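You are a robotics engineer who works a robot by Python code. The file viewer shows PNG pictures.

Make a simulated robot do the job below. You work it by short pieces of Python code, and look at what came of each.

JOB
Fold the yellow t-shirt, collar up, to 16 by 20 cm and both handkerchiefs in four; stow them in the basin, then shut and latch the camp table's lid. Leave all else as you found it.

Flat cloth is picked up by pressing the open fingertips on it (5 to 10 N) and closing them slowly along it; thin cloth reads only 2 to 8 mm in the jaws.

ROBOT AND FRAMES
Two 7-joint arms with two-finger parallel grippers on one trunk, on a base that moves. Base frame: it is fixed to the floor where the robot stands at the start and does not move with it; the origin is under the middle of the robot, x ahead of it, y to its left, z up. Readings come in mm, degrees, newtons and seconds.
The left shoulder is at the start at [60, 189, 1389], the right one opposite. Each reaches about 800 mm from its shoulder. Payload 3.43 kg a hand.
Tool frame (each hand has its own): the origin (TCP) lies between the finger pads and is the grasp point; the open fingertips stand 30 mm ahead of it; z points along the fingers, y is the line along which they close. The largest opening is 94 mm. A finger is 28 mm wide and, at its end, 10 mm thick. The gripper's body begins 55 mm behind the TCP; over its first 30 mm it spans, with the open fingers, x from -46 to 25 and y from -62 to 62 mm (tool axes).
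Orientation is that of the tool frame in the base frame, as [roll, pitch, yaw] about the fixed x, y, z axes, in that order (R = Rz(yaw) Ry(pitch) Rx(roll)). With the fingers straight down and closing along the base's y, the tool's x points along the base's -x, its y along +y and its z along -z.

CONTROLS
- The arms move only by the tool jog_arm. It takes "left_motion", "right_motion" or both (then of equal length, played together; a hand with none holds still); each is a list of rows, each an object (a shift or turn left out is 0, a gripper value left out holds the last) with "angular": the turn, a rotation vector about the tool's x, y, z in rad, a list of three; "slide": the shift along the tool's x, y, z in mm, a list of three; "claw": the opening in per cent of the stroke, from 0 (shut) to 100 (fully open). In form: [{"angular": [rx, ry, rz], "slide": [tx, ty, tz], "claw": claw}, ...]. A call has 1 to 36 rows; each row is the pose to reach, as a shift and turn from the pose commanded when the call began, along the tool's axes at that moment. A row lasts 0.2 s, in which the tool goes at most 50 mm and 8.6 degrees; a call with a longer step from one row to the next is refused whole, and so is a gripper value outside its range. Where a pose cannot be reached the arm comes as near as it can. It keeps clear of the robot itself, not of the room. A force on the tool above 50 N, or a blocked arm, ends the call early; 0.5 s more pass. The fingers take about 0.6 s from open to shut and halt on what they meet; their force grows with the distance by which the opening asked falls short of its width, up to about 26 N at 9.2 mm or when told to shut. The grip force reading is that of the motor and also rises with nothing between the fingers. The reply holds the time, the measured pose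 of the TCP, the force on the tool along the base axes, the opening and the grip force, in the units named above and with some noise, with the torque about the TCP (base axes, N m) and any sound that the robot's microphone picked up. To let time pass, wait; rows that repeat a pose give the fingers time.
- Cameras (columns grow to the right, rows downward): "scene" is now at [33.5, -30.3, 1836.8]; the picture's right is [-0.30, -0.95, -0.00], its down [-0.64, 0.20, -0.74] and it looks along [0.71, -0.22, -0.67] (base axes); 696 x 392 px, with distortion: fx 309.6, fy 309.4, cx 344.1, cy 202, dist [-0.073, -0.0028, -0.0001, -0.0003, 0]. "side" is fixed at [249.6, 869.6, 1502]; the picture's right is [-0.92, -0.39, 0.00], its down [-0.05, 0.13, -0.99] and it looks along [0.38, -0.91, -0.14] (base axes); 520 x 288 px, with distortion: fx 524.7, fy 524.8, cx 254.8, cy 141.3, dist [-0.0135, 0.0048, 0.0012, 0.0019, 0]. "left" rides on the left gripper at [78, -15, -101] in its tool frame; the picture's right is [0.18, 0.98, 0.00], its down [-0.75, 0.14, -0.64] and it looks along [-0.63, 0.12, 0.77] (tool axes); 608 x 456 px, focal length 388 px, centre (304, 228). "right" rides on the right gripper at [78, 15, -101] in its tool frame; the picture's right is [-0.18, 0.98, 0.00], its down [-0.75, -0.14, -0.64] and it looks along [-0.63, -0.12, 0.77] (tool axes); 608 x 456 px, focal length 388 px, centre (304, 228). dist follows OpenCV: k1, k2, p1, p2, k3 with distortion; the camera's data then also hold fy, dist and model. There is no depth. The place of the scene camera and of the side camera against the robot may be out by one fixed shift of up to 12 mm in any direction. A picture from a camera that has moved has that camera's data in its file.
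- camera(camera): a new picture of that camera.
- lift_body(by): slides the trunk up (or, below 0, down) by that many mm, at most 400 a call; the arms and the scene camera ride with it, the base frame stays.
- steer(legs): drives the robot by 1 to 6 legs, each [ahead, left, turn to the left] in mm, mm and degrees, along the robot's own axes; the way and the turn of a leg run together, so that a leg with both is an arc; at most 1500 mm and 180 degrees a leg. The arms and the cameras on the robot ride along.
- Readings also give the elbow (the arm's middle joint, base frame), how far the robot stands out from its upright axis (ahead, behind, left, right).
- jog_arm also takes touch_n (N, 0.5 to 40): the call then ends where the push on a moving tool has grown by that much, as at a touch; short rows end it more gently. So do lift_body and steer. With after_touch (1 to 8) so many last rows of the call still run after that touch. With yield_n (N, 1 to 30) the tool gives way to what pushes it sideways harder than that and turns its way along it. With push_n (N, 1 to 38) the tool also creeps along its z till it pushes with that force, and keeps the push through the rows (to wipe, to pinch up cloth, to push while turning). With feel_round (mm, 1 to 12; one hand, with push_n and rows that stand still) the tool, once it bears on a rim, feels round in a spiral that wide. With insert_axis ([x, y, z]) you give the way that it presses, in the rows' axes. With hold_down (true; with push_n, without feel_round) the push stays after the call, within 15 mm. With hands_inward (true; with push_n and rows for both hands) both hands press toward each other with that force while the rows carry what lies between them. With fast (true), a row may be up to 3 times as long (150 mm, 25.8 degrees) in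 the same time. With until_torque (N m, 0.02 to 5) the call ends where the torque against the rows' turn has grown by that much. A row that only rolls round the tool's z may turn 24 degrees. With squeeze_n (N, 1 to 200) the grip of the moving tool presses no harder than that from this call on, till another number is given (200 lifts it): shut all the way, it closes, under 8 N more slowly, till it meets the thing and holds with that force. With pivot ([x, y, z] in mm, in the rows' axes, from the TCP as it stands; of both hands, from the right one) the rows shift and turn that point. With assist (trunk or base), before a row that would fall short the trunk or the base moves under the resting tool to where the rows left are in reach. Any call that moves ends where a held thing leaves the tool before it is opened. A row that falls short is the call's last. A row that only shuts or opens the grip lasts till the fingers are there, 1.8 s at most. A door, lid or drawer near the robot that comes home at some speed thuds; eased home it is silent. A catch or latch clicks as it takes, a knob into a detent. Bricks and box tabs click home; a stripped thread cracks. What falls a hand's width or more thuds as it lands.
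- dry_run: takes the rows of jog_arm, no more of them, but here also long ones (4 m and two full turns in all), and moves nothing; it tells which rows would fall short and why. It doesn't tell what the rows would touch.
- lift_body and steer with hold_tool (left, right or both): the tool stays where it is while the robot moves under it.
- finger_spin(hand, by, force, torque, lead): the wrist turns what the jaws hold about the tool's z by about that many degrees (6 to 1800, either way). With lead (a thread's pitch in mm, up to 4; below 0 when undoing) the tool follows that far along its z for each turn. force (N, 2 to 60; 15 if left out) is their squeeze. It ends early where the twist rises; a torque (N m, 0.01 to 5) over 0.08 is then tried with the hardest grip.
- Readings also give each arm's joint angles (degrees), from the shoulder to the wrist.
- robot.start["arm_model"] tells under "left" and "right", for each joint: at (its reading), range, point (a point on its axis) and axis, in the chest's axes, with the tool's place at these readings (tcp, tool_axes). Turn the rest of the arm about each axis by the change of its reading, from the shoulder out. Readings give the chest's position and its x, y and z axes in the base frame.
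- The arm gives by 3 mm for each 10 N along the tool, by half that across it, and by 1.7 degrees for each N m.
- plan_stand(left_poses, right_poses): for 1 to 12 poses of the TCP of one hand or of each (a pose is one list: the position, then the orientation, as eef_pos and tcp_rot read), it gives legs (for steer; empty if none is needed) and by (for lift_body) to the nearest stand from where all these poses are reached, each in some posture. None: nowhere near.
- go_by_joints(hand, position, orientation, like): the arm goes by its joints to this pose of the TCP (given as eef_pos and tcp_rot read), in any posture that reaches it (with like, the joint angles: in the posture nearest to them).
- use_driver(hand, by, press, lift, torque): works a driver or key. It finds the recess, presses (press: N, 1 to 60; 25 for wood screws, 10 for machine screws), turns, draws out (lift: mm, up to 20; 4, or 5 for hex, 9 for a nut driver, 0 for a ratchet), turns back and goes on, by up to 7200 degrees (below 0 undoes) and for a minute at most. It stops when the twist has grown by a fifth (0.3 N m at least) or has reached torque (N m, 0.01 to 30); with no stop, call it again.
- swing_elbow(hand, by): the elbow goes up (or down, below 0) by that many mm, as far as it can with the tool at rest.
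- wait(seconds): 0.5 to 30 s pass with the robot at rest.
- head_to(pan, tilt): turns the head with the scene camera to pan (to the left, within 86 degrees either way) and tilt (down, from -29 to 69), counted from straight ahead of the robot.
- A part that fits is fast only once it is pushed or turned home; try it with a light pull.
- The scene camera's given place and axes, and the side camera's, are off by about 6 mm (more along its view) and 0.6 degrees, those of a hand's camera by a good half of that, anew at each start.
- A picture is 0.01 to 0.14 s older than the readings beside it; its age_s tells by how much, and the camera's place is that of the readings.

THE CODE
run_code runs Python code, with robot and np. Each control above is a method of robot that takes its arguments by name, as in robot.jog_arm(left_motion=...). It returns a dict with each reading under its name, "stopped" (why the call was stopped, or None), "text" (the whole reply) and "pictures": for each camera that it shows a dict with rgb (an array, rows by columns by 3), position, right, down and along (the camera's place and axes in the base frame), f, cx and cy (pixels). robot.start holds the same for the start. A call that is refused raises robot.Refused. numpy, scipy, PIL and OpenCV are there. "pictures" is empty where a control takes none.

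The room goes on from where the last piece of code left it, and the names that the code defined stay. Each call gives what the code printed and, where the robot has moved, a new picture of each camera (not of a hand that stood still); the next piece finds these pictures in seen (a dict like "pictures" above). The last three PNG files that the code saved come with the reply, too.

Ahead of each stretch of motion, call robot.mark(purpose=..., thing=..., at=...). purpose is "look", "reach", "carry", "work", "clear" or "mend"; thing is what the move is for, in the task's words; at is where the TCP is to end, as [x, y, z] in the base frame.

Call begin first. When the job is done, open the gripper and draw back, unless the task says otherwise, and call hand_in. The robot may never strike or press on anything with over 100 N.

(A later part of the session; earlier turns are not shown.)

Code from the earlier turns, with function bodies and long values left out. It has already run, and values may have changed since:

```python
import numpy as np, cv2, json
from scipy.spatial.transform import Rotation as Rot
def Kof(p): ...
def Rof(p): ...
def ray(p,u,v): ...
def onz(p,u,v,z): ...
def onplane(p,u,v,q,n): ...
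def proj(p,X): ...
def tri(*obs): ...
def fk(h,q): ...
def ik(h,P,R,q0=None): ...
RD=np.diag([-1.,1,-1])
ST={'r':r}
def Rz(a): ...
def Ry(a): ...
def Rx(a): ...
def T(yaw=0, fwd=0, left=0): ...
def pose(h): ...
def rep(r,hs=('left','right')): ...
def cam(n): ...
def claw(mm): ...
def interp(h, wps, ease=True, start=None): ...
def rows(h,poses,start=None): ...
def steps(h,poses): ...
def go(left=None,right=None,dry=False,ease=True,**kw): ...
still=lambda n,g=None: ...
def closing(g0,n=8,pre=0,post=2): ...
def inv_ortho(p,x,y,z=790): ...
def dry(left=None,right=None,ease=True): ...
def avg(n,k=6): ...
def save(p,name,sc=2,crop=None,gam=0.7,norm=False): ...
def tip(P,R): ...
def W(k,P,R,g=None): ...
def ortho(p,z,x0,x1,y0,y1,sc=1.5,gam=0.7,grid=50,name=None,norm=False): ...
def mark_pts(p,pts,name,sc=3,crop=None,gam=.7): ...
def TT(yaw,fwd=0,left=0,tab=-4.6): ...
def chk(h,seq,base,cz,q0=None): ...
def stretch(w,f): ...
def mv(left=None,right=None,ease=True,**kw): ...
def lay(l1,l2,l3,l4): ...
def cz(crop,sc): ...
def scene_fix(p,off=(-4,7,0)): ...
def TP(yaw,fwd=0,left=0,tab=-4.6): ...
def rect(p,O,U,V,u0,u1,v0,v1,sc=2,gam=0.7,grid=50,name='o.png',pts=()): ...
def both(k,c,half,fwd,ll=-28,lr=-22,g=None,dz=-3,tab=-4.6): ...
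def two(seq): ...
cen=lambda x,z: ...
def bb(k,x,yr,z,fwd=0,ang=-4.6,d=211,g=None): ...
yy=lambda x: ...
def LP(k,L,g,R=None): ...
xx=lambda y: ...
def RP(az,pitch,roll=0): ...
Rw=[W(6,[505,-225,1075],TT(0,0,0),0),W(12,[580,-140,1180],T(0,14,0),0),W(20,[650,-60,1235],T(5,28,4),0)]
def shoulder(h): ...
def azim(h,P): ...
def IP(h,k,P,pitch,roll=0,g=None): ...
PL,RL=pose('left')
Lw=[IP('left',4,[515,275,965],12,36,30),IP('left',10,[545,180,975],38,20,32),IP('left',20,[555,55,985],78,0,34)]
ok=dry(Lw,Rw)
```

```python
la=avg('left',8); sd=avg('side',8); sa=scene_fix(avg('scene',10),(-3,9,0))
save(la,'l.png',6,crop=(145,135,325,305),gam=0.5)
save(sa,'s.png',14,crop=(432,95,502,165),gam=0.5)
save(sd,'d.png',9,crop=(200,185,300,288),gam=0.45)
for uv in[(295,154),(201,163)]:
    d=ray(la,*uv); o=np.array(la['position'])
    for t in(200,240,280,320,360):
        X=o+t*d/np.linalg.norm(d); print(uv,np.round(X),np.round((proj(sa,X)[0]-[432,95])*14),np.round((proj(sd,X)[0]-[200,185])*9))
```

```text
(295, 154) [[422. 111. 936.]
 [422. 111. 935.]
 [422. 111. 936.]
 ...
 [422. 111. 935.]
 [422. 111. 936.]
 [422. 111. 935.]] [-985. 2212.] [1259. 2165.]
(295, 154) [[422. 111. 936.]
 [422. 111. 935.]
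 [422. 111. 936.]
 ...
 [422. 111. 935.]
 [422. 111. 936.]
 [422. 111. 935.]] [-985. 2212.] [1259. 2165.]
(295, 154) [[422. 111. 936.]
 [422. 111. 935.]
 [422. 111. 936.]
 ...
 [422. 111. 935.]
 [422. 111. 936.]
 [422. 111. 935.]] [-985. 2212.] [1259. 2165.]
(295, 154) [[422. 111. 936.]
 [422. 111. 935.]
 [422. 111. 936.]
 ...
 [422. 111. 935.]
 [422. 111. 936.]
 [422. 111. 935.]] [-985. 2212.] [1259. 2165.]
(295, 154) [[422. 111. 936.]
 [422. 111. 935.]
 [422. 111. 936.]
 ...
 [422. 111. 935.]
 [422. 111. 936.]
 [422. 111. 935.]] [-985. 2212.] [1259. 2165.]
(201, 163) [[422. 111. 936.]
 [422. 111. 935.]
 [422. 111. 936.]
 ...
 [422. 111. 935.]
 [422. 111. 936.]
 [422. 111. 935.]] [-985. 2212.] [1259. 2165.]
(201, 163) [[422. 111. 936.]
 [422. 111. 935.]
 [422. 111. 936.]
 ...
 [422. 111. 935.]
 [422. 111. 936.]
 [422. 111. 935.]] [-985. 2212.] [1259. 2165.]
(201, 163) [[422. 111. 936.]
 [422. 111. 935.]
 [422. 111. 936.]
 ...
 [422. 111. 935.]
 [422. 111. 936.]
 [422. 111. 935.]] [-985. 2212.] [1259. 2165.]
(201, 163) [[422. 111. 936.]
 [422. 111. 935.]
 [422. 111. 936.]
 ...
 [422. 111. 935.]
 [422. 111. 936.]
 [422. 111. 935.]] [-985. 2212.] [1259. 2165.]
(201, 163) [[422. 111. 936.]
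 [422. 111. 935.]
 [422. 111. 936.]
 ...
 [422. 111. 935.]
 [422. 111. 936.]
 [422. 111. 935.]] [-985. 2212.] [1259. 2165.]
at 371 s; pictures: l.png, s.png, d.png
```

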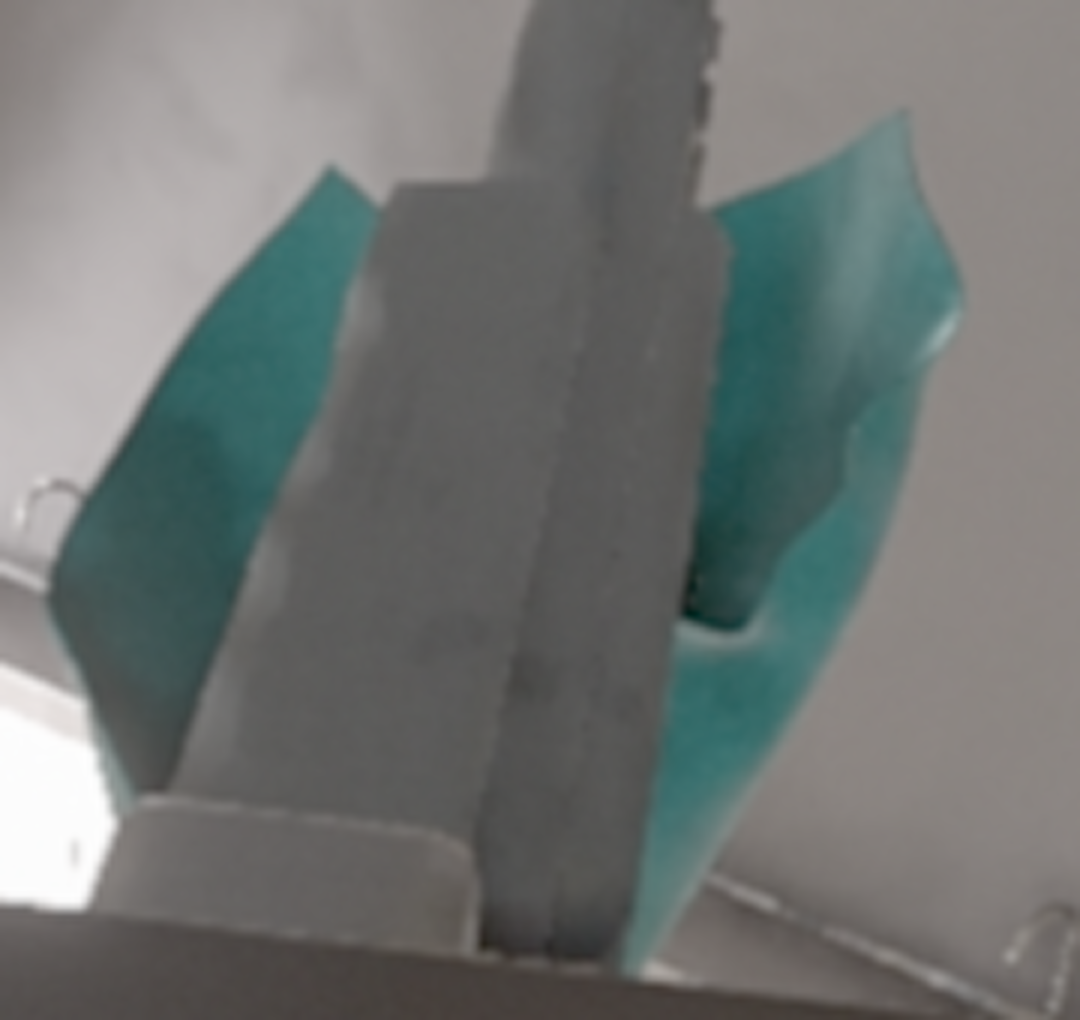

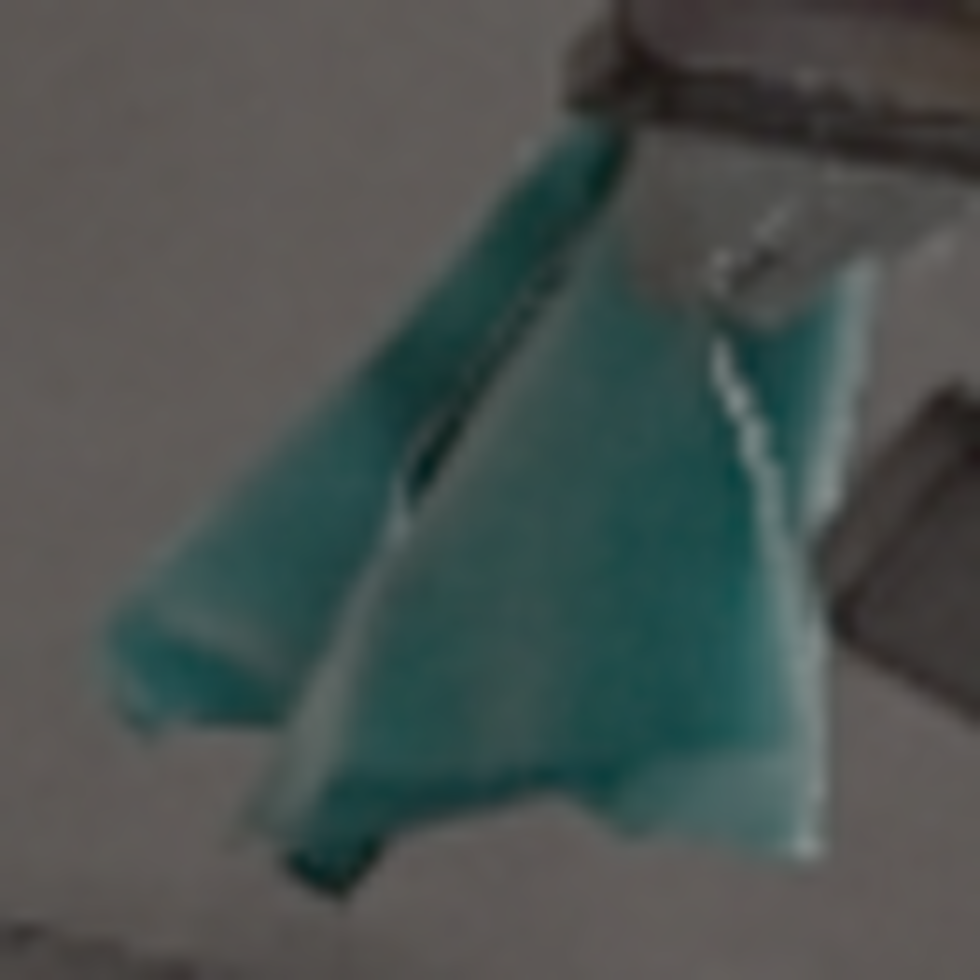

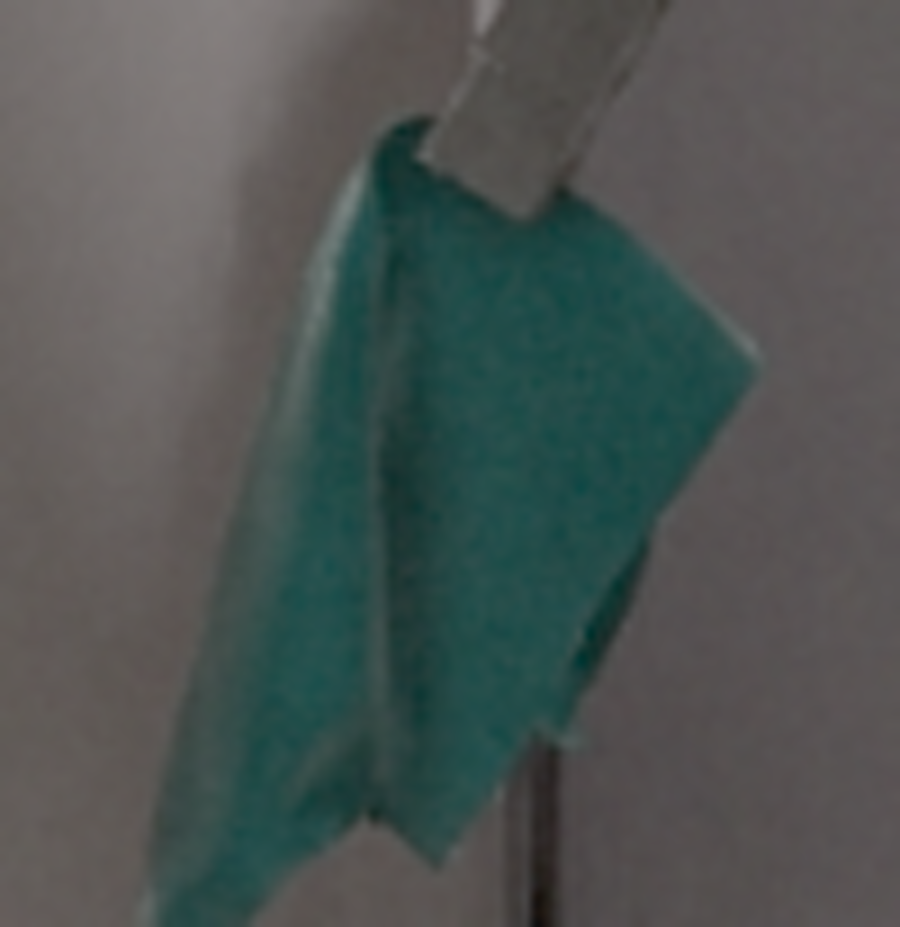

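```python
def uray(p,u,v):
    X=onplane(p,u,v,np.array(p['position'])+100*np.array(p['along']),np.array(p['along'])); d=X-np.array(p['position']); return d/np.linalg.norm(d)
for uv in[(295.6,153.5),(200.3,162.7)]:
    d=uray(la,*uv); o=np.array(la['position'])
    for t in(260,290,320,350,380):
        X=o+t*d; print(uv,np.round(X),np.round((proj(sa,X)[0]-[432,95])*14),np.round((proj(sd,X)[0]-[200,185])*9))
PR,RR=pose('right'); f=PR+30*RR[:,2]; print(f,(proj(sd,f)[0]-[200,185])*9,(proj(sa,f)[0]-[432,95])*14)
cs=cz((432,95),14); cd=cz((200,185),9)
print(tri((sa,*cs(815,855)),(sd,*cd(760,365))))
print(tri((sa,*cs(245,840)),(sd,*cd(440,868))))
print(tri((sa,*cs(630,835)),(sd,*cd(578,745))))
```

```text
(295.6, 153.5) [ 648.    9. 1010.] [-135. 1065.] [ 338. 1271.]
(295.6, 153.5) [ 675.   -3. 1019.] [-42. 939.] [ 251. 1186.]
(295.6, 153.5) [ 701.  -15. 1027.] [ 49. 814.] [ 168. 1105.]
(295.6, 153.5) [ 727.  -27. 1036.] [138. 691.] [  87. 1026.]
(295.6, 153.5) [ 753.  -39. 1045.] [227. 570.] [ 10. 951.]
(200.3, 162.7) [ 613.  -40. 1024.] [ 133. 1236.] [ 575. 1143.]
(200.3, 162.7) [ 635.  -58. 1034.] [ 260. 1124.] [ 513. 1049.]
(200.3, 162.7) [ 658.  -75. 1044.] [ 387. 1011.] [453. 959.]
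(200.3, 162.7) [ 680.  -93. 1054.] [512. 900.] [396. 873.]
(200.3, 162.7) [ 702. -110. 1065.] [637. 788.] [341. 790.]
[ 650.2  -60.8 1235.7] [455.9 164. ] [712.  206.6]
(array([ 589.4,  -95.3, 1185.7]), [3.7, 3.7])
(array([ 648. ,  -36.8, 1086.6]), [3.8, 3.8])
(array([ 643.7,  -94.1, 1100.6]), [11.2, 11.2])
at 371 s; pictures: none, as the robot has not moved
```

```python
def edge3(p1,a1,b1,p2,a2,b2):
    n1=np.cross(uray(p1,*a1),uray(p1,*b1)); n2=np.cross(uray(p2,*a2),uray(p2,*b2))
    d=np.cross(n1,n2); s=np.linalg.norm(d)/np.linalg.norm(n1)/np.linalg.norm(n2); d/=np.linalg.norm(d)
    X=tri((p1,*a1),(p2,*a2))[0]
    if np.dot(proj(p1,X+5*d)[0]-proj(p1,X)[0],np.array(b1)-a1)<0: d=-d
    return np.round(d,2),round(s,2)
t1=(295.6,153.5)
print(tri((la,*t1),(sa,*cs(140,735))))
ea=edge3(la,t1,(265,169),sa,cs(140,735),cs(285,712)); eb=edge3(la,t1,(304,183),sa,cs(140,735),cs(102,645))
print(ea,eb,np.cross(ea[0],eb[0]),ea[0]@eb[0])
print(tri((la,305,185),(sa,*cs(102,640))))
c2=np.array([648,-36.8,1086.6]); print(proj(la,c2))
e1=edge3(sd,cd(440,868),cd(540,725),sa,cs(245,840),cs(480,790)); print(e1)
```

```text
(array([ 720.5,  -25.9, 1033.8]), [1.6, 1.6])
(array([-0.1, -0.8,  0.6]), np.float64(0.7)) (array([-0. ,  0.5,  0.9]), np.float64(0.77)) [-1.   0.1 -0.1] 0.18130000000000002
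(array([ 719. ,  -11.9, 1058.1]), [2.4, 2.4])
[[228.6 230.8]]
(array([-0.5, -0.2,  0.8]), np.float64(0.31))
at 371 s; pictures: none, as the robot has not moved
```

```python
PR,RR=pose('right')
Rw=[W(12,[635,-105,1190],Rz(40)@RR,0)]
Rg=RP(-55,106)
Lw=[W(12,[618,32,982],Rg,34)]
ok=dry(Lw,Rw); print(ok)
if ok:
    robot.mark(purpose='reach',thing='teal handkerchief',at=[655,-20,990])
    r=mv(Lw,Rw); robot.wait(seconds=1)
    la=avg('left',5); sa=scene_fix(avg('scene',8),(-3,9,0))
    save(la,'l.png',2,gam=0.55); save(sa,'s.png',8,crop=(400,110,530,230),gam=0.5)
```

```text
True
t 374.1 stopped None base [139.5, 56.4, -0.0] chestz 1230.5
  left [601.7, 56.2, 974.0] [0.7, 74.2, -54.1] F [0.3, 1.0, 0.8] gap 33.5 0.1 q [-5.2, 58.5, 70.5, 47.7, -48.9, -103.7, 2.3]
  right [625.2, -115.9, 1216.4] [177.9, 28.5, -136.9] F [0.4, 0.1, 0.1] gap 1.9 15.7 q [8.5, 28.1, -24.0, 121.5, 35.4, 43.1, -76.1]
  >> left joints allow a turn about the tool's z of: [180.0, -180.0]
  >> right joints allow a turn about the tool's z of: [240.0, -90.0]
  >> stops so far: 1, the hardest at 53 N
at 375 s; pictures: scene, right, left, side, l.png, s.png
```

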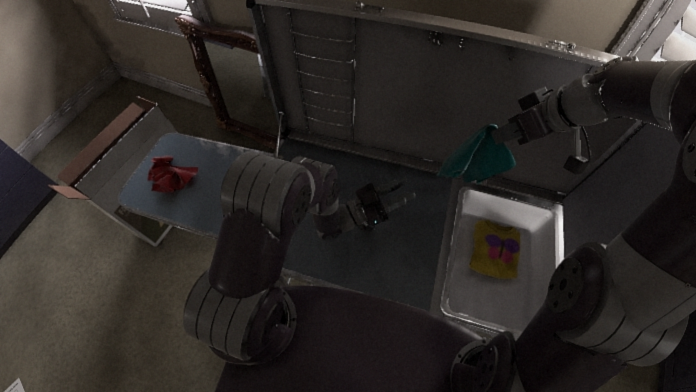

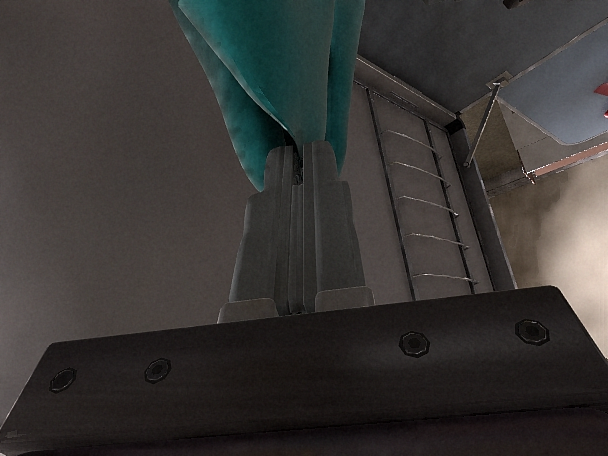

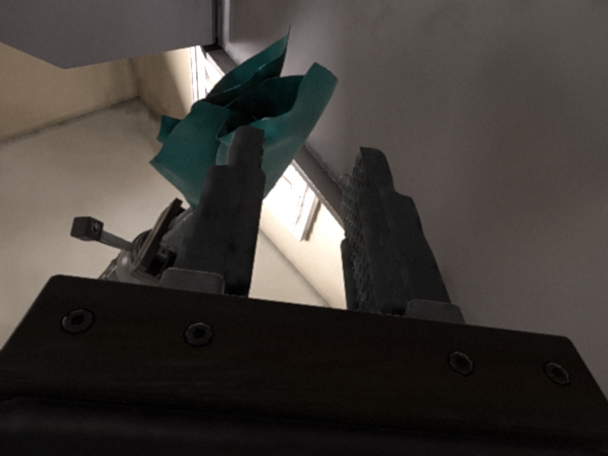

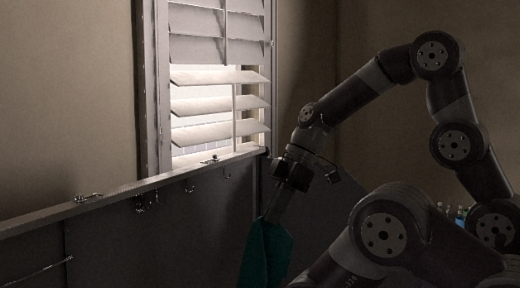

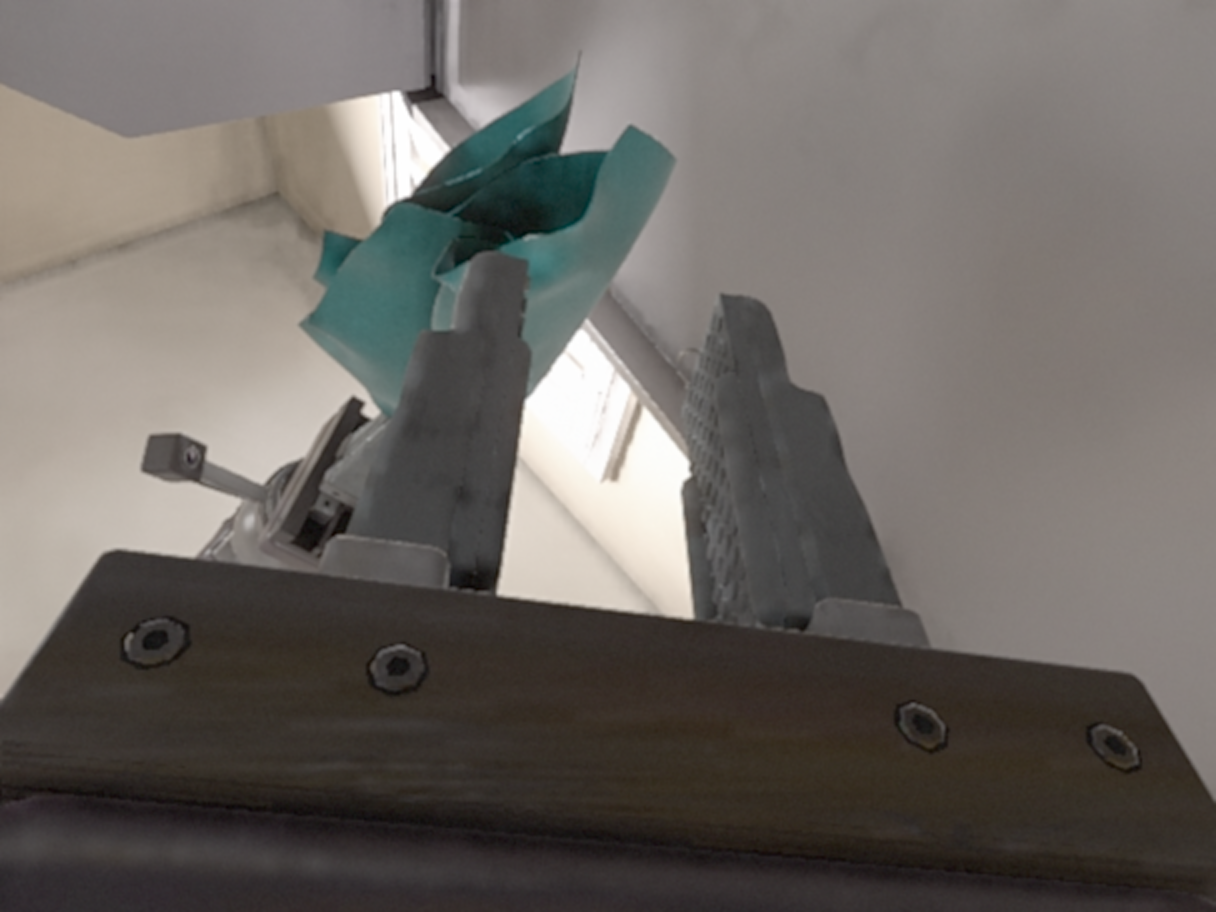

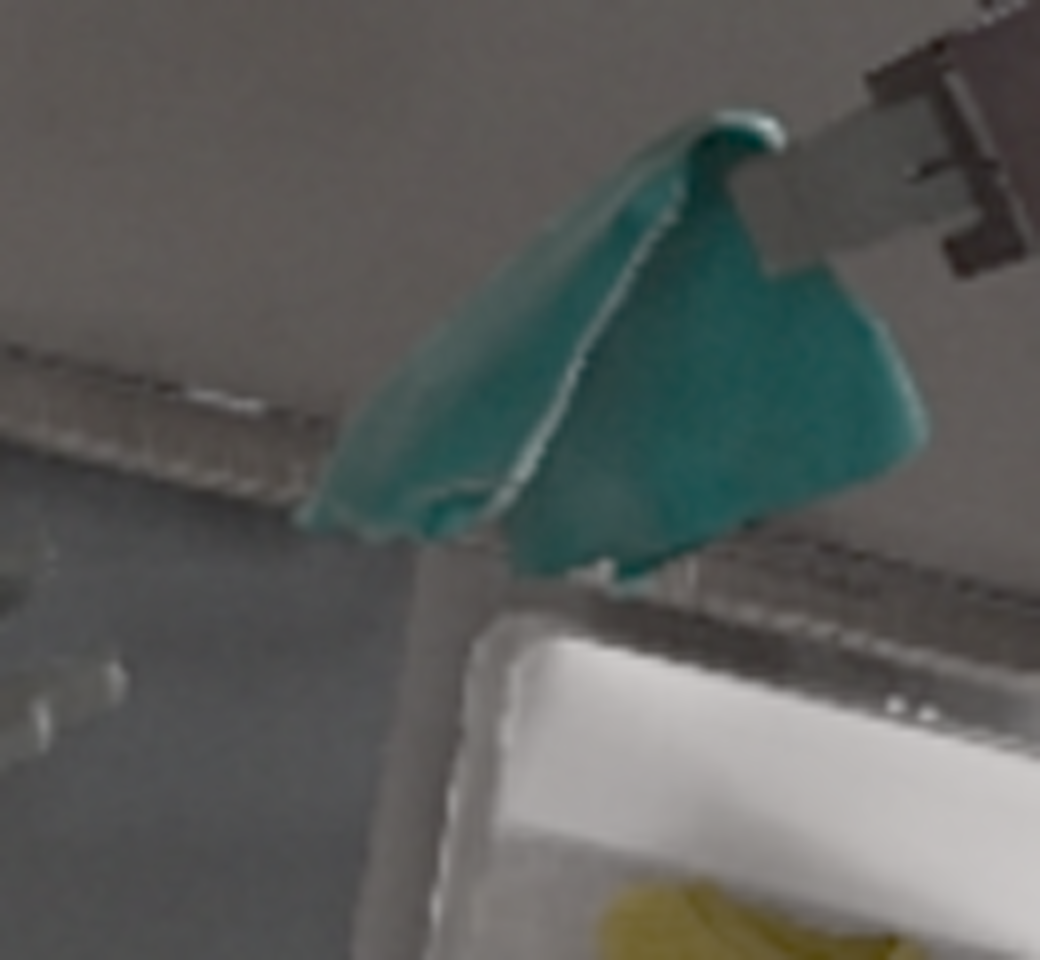

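```python
cs=cz((400,110),8)
X=np.array([665.5,-32,988]); print(proj(la,X),(proj(sa,X)-[400,110])*8)
for uv in[(315,63),(338,79),(290,25),(303,76)]:
    for s_ in[(295,520),(375,542),(615,590)]:
        t=tri((la,*uv),(sa,*cs(*s_))); print(uv,s_,np.round(t[0]),t[1])
save(la,'l.png',7,crop=(210,15,360,150),gam=0.5)
```

```text
[[312.   64.3]] [[293.9 511.4]]
(315, 63) (295, 520) [665. -31. 986.] [0.9, 0.9]
(315, 63) (375, 542) [668. -49. 991.] [11.4, 11.4]
(315, 63) (615, 590) [ 677. -103. 1012.] [39.8, 39.8]
(338, 79) (295, 520) [670. -25. 988.] [8.0, 8.0]
(338, 79) (375, 542) [672. -43. 993.] [19.1, 19.1]
(338, 79) (615, 590) [ 681.  -93. 1013.] [49.0, 49.0]
(290, 25) (295, 520) [663. -39. 977.] [9.3, 9.3]
(290, 25) (375, 542) [667. -59. 982.] [0.5, 0.5]
(290, 25) (615, 590) [ 678. -117. 1000.] [26.8, 26.8]
(303, 76) (295, 520) [660. -31. 993.] [0.1, 0.1]
(303, 76) (375, 542) [662. -49. 998.] [10.4, 10.4]
(303, 76) (615, 590) [ 670. -101. 1020.] [38.2, 38.2]
at 375 s; pictures: l.png
```

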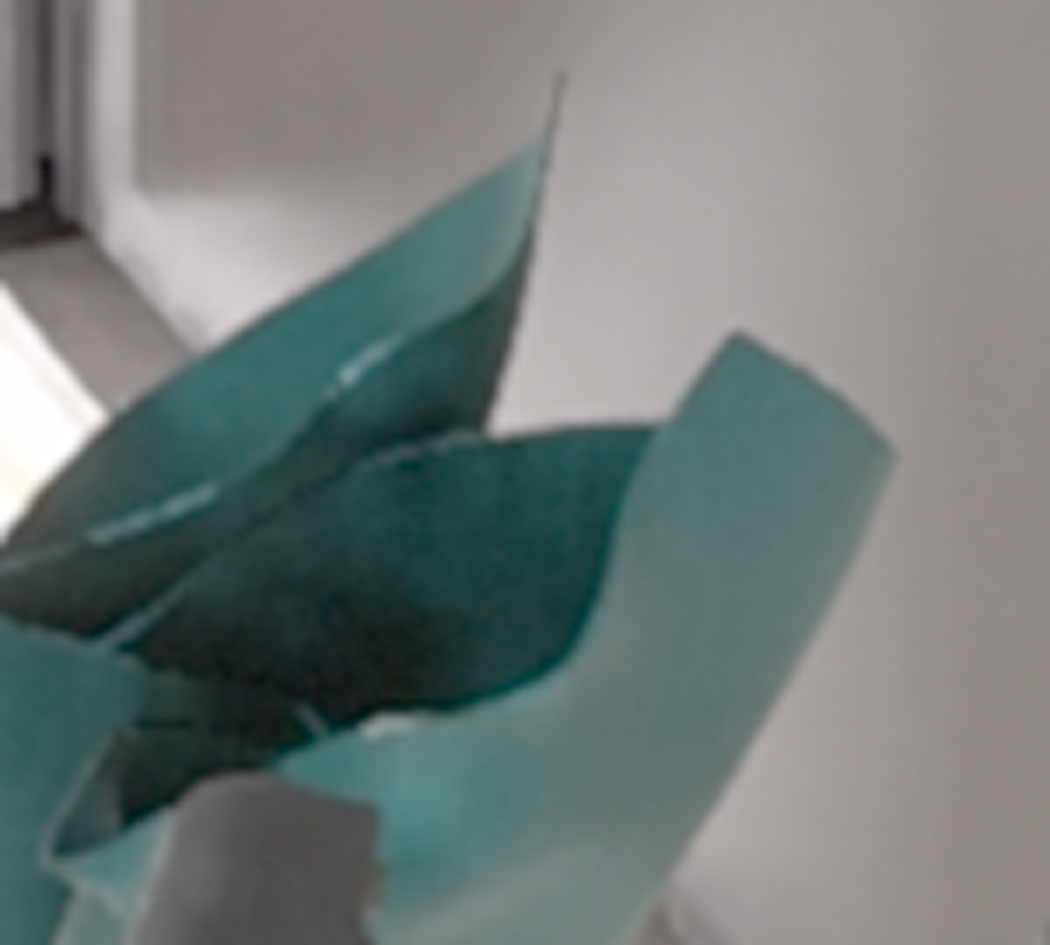

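```python
Xt=np.array([665,-31,986.])
F=Xt-9*Rg[:,0]+16*Rg[:,2]
r=mv([W(5,F-25*Rg[:,2]-[0,0,6],Rg,34),W(9,F,Rg,34)],None)
la2=avg('left',4); save(la2,'l.png',3.5,crop=(180,40,440,260),gam=0.5)
sa=scene_fix(avg('scene',8),(-3,9,0)); save(sa,'s.png',8,crop=(400,110,530,230),gam=0.5)
print(proj(la2,Xt))
```

```text
t 377.3 stopped None base [139.5, 56.4, -0.0] chestz 1230.5
  left [655.4, -18.6, 990.7] [-0.3, 73.8, -55.1] F [0.0, 1.0, 0.3] gap 33.5 0.2 q [-16.5, 62.5, 60.6, 42.7, -36.6, -95.0, 8.7]
  >> left joints allow a turn about the tool's z of: [190.0, -170.0]
  >> stops so far: 1, the hardest at 53 N
[[309.9 171.9]]
at 377 s; pictures: scene, left, side, l.png, s.png
```

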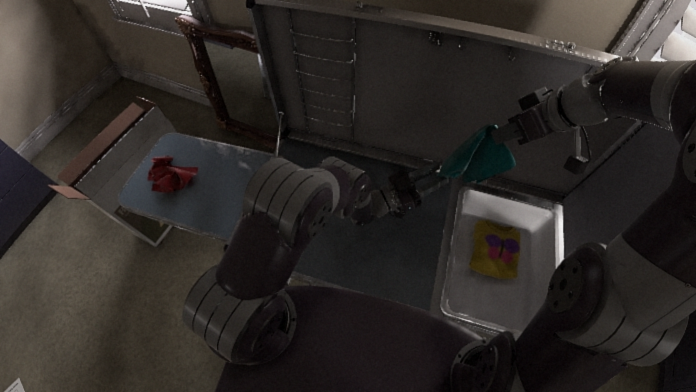

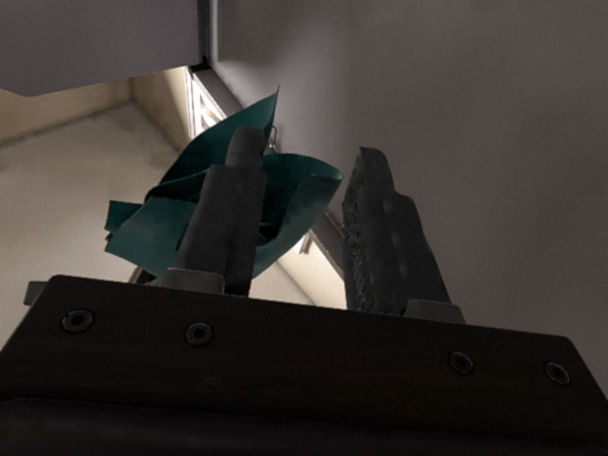

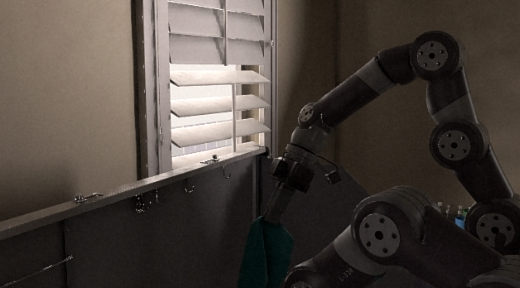

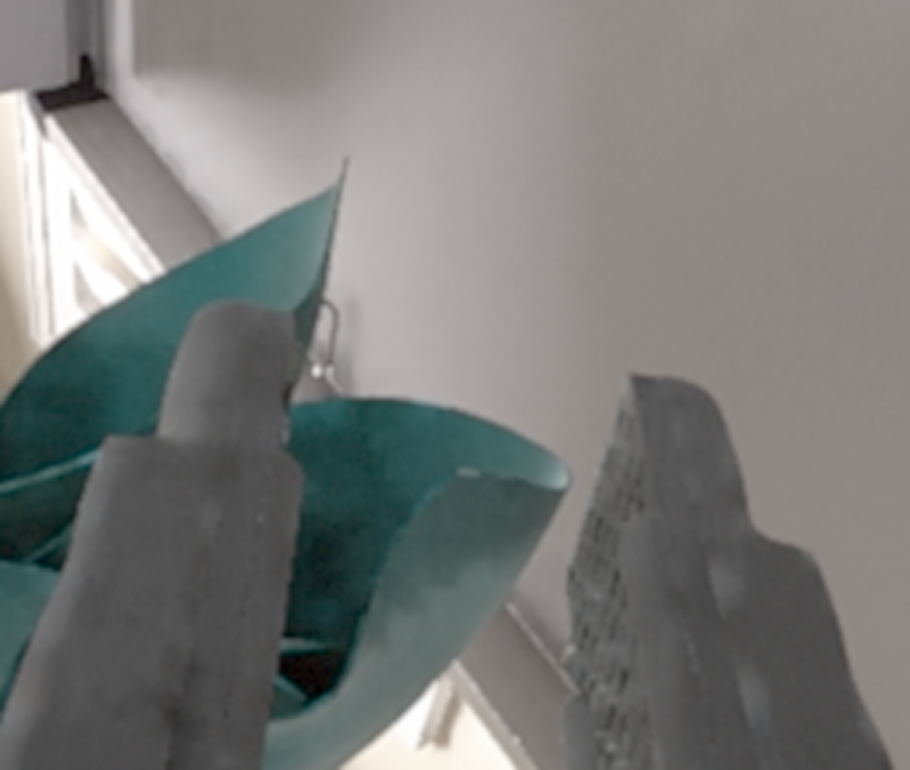

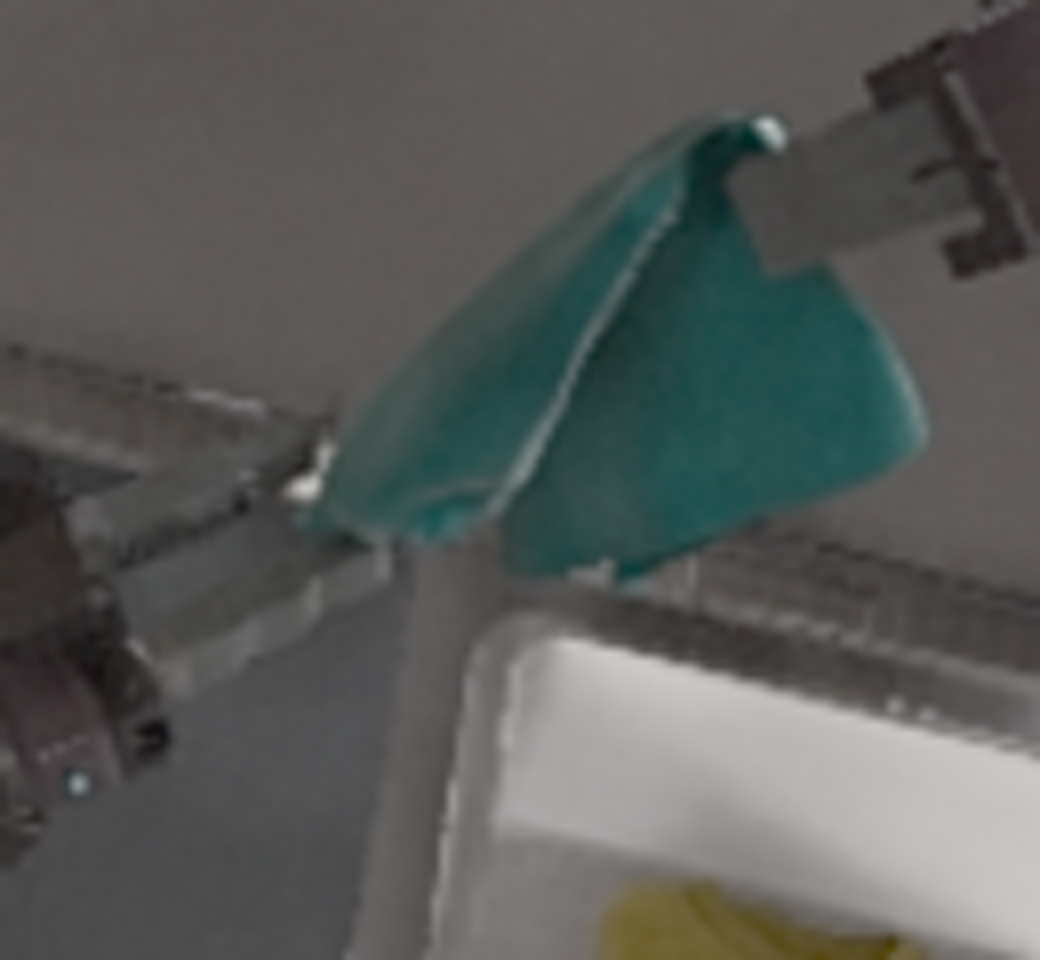

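```python
PL,RL=pose('left'); fl=PL+30*RL[:,2]
for a,b in[((315,63),(310,174)),((338,79),(343,178)),((292,108),(280,226))]:
    t=tri((la,*a),(la2,*b)); print(np.round(RL.T@(t[0]-fl),1),t[1])
r=rep(robot.jog_arm(left_motion=closing(34,5,0,3),squeeze_n=14),['left'])
la2=avg('left',4); save(la2,'l.png',3.5,crop=(180,40,440,260),gam=0.5)
```

```text
[  9.    1.2 -17.6] [0.5, 0.5]
[-3.7 17.9  4.3] [0.6, 0.6]
[-17.3  -6.  -15.9] [0.1, 0.1]
t 384.9 stopped None base [139.5, 56.4, -0.0] chestz 1230.5
  left [655.2, -18.2, 990.3] [-0.2, 73.7, -55.4] F [0.4, 0.9, 0.6] gap 1.9 13.0 q [-16.2, 62.9, 60.4, 42.4, -37.2, -95.1, 8.9]
  >> left joints allow a turn about the tool's z of: [190.0, -170.0]
  >> stops so far: 1, the hardest at 53 N
at 385 s; pictures: scene, left, side, l.png
```

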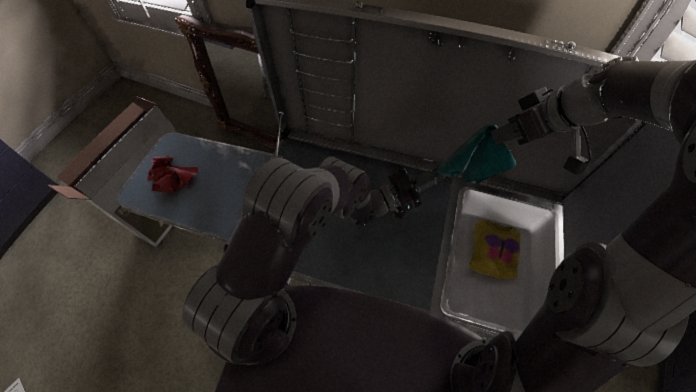

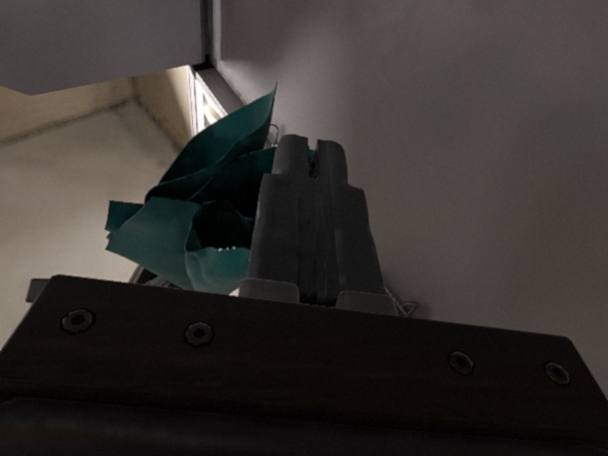

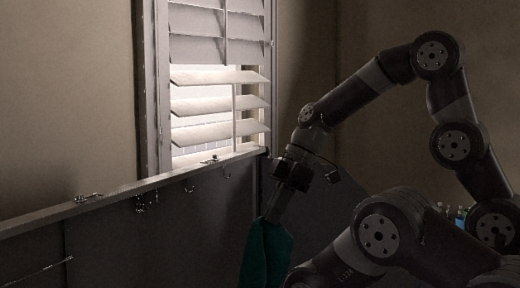

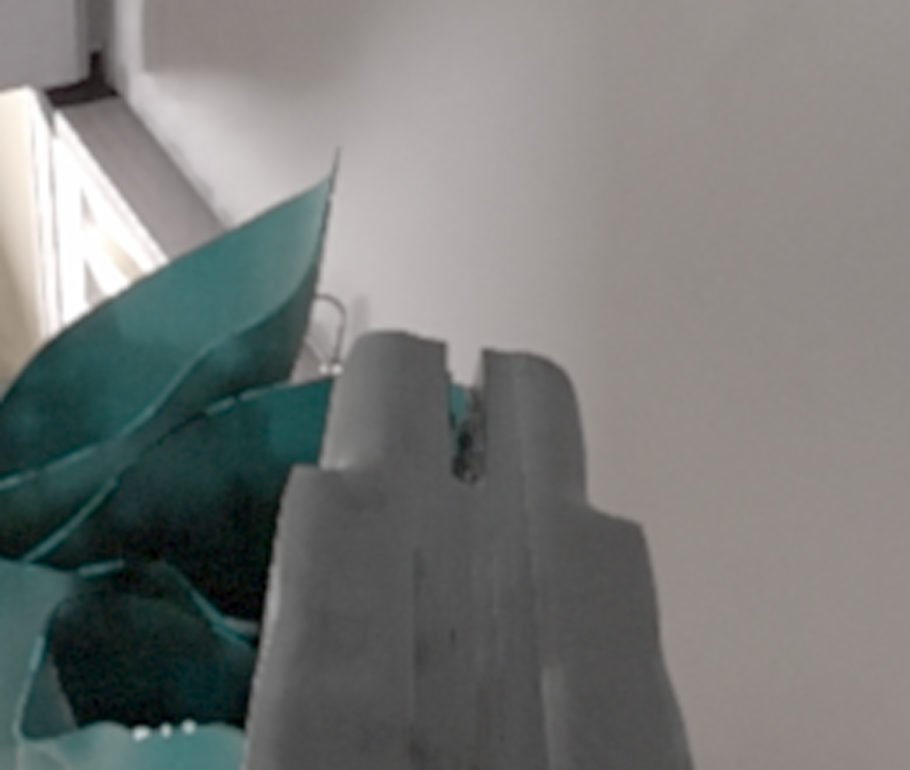

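```python
Lw=[W(5,[672,-20,1060],RP(-42,85,5),0),IP('left',11,[665,30,1150],55,35,0),IP('left',18,[650,85,1205],28,71,0),IP('left',32,[650,85,1205],28,71,0)]
Rw=[W(5,[612,-130,1180],RP(30,28,-8),0),IP('right',11,[595,-105,1110],28,-15,0),IP('right',18,[605,-25,1050],32,-5,0),IP('right',21,[600,-28,1046],33,-3,34),IP('right',25,[545,-45,1010],45,0,34),IP('right',32,[548,10,945],72,0,34)]
ok=dry(Lw,Rw); print(ok)
if ok:
    robot.mark(purpose='mend',thing='teal handkerchief',at=[float(v) for v in Lw[-1][1]])
    r=mv(Lw,Rw); robot.wait(seconds=1.5)
    ra=avg('right',5); sa=scene_fix(avg('scene',8),(-3,9,0)); sd=avg('side',5)
    save(ra,'r.png',2,gam=0.55); save(sa,'s.png',7,crop=(350,90,500,240),gam=0.5)
```

```text
left hand would fall short: row 14, 15, 16, 17, 18, 19, 20, 21, 22, 23, 24, 25, 26, 27, 28, 29, 30, 31, 32 (row 14: the arm can't take that pose from this posture; short by 6.0 mm and 3.0 degrees; another posture of the arm reaches the last pose; with assist the robot looks for a place from which the rows are in reach)
False
at 385 s; pictures: scene, side
```

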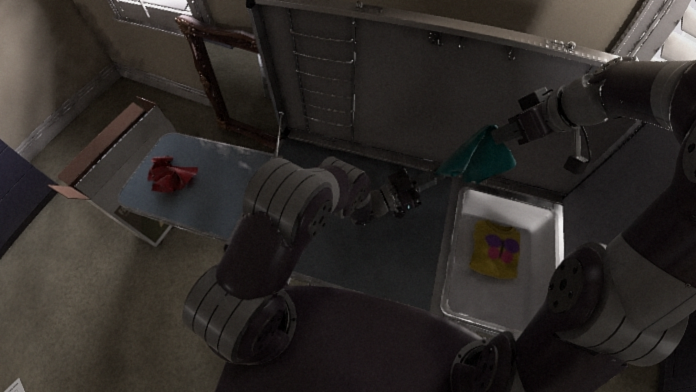

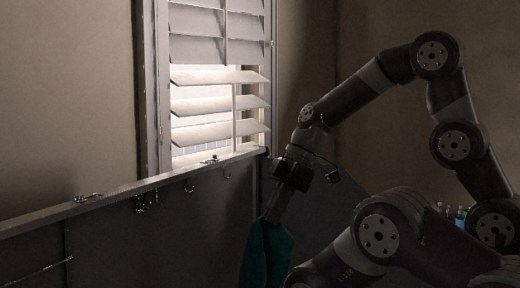

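```python
from scipy.interpolate import PchipInterpolator
def decomp(h):
    P,R=pose(h); f=P+30*R[:,2]; z=R[:,2]
    pitch=np.degrees(np.arccos(-z[2])); az=np.degrees(np.arctan2(z[1],z[0]))
    if pitch<6: az=azim(h,f); pitch=np.degrees(np.arctan2(z[0]*np.cos(np.radians(az))+z[1]*np.sin(np.radians(az)),-z[2]))
    roll=Rot.from_matrix(RP(az,pitch).T@R).as_rotvec(degrees=True)[2]
    return f,az-azim(h,f),pitch,roll
def PP(h,keys):
    # keys: (row, fingertip, azimuth offset from the arm's plane, pitch, roll, opening); one waypoint per row
    f,da,p,ro=decomp(h); g0=ST['r'][h+'_finger_gap']
    ks=[0]+[k[0] for k in keys]
    V=np.array([[*f,da,p,ro]]+[[*k[1],k[2],k[3],k[4]] for k in keys],float)
    kk=np.r_[-1,ks,ks[-1]+1]; VV=np.vstack([V[0],V,V[-1]]); I=PchipInterpolator(kk,VV)
    gs=[keys[0][5] if keys[0][5]==0 else g0]+[k[5] for k in keys]
    out=[]
    for k in range(1,ks[-1]+1):
        v=I(k); out.append(W(k,v[:3],RP(azim(h,v[:3])+v[3],v[4],v[5]),float(np.interp(k,ks,gs))))
    return out
print(decomp('left'),decomp('right'))
Lw=PP('left',[(5,[672,-20,1050],-8,88,8,0),(11,[665,25,1135],0,60,33,0),(20,[650,85,1205],0,28,71,0),(34,[650,85,1205],0,28,71,0)])
Rw=PP('right',[(5,[612,-130,1180],25,28,-8,0),(12,[595,-105,1110],0,28,-15,0),(20,[605,-25,1050],0,32,-5,0),(23,[600,-28,1046],0,33,-3,34),(27,[550,-40,1010],0,45,0,34),(34,[548,10,945],0,72,0,34)])
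ok=dry(Lw,Rw,False); print(ok)
if ok:
    robot.mark(purpose='mend',thing='teal handkerchief',at=[float(v) for v in Lw[-1][1]])
    r=go(Lw,Rw,ease=False); robot.wait(seconds=1.5)
    ra=avg('right',5); sa=scene_fix(avg('scene',8),(-3,9,0)); sd=avg('side',5)
    save(ra,'r.png',2,gam=0.55); save(sa,'s.png',7,crop=(350,90,500,240),gam=0.5)
```

```text
(array([671.6, -41.8, 998.7]), np.float64(-23.92511955691705), np.float64(106.29989792613223), np.float64(-0.05848395373911445)) (array([ 635. , -105.4, 1190. ]), np.float64(44.21445764218068), np.float64(28.471086105858312), np.float64(3.8770707898122763))
True
t 392.3 stopped None base [139.5, 56.4, -0.0] chestz 1227.9
  left [637.8, 89.9, 1231.9] [153.4, 8.9, 87.6] F [-0.2, 0.7, 0.3] gap 1.9 13.3 q [-19.3, 8.1, 14.2, 97.7, 0.1, 32.0, -71.0]
  right [522.0, -1.0, 954.8] [-178.8, 72.0, -156.5] F [0.7, -0.4, 0.3] gap 34.1 0.0 q [-22.9, 26.0, 83.3, 89.7, 0.6, -91.1, -0.2]
  >> left joints allow a turn about the tool's z of: [100.0, -240.0]
  >> right joints allow a turn about the tool's z of: [170.0, -170.0]
  >> stops so far: 1, the hardest at 53 N
at 395 s; pictures: scene, right, left, side, r.png, s.png
```

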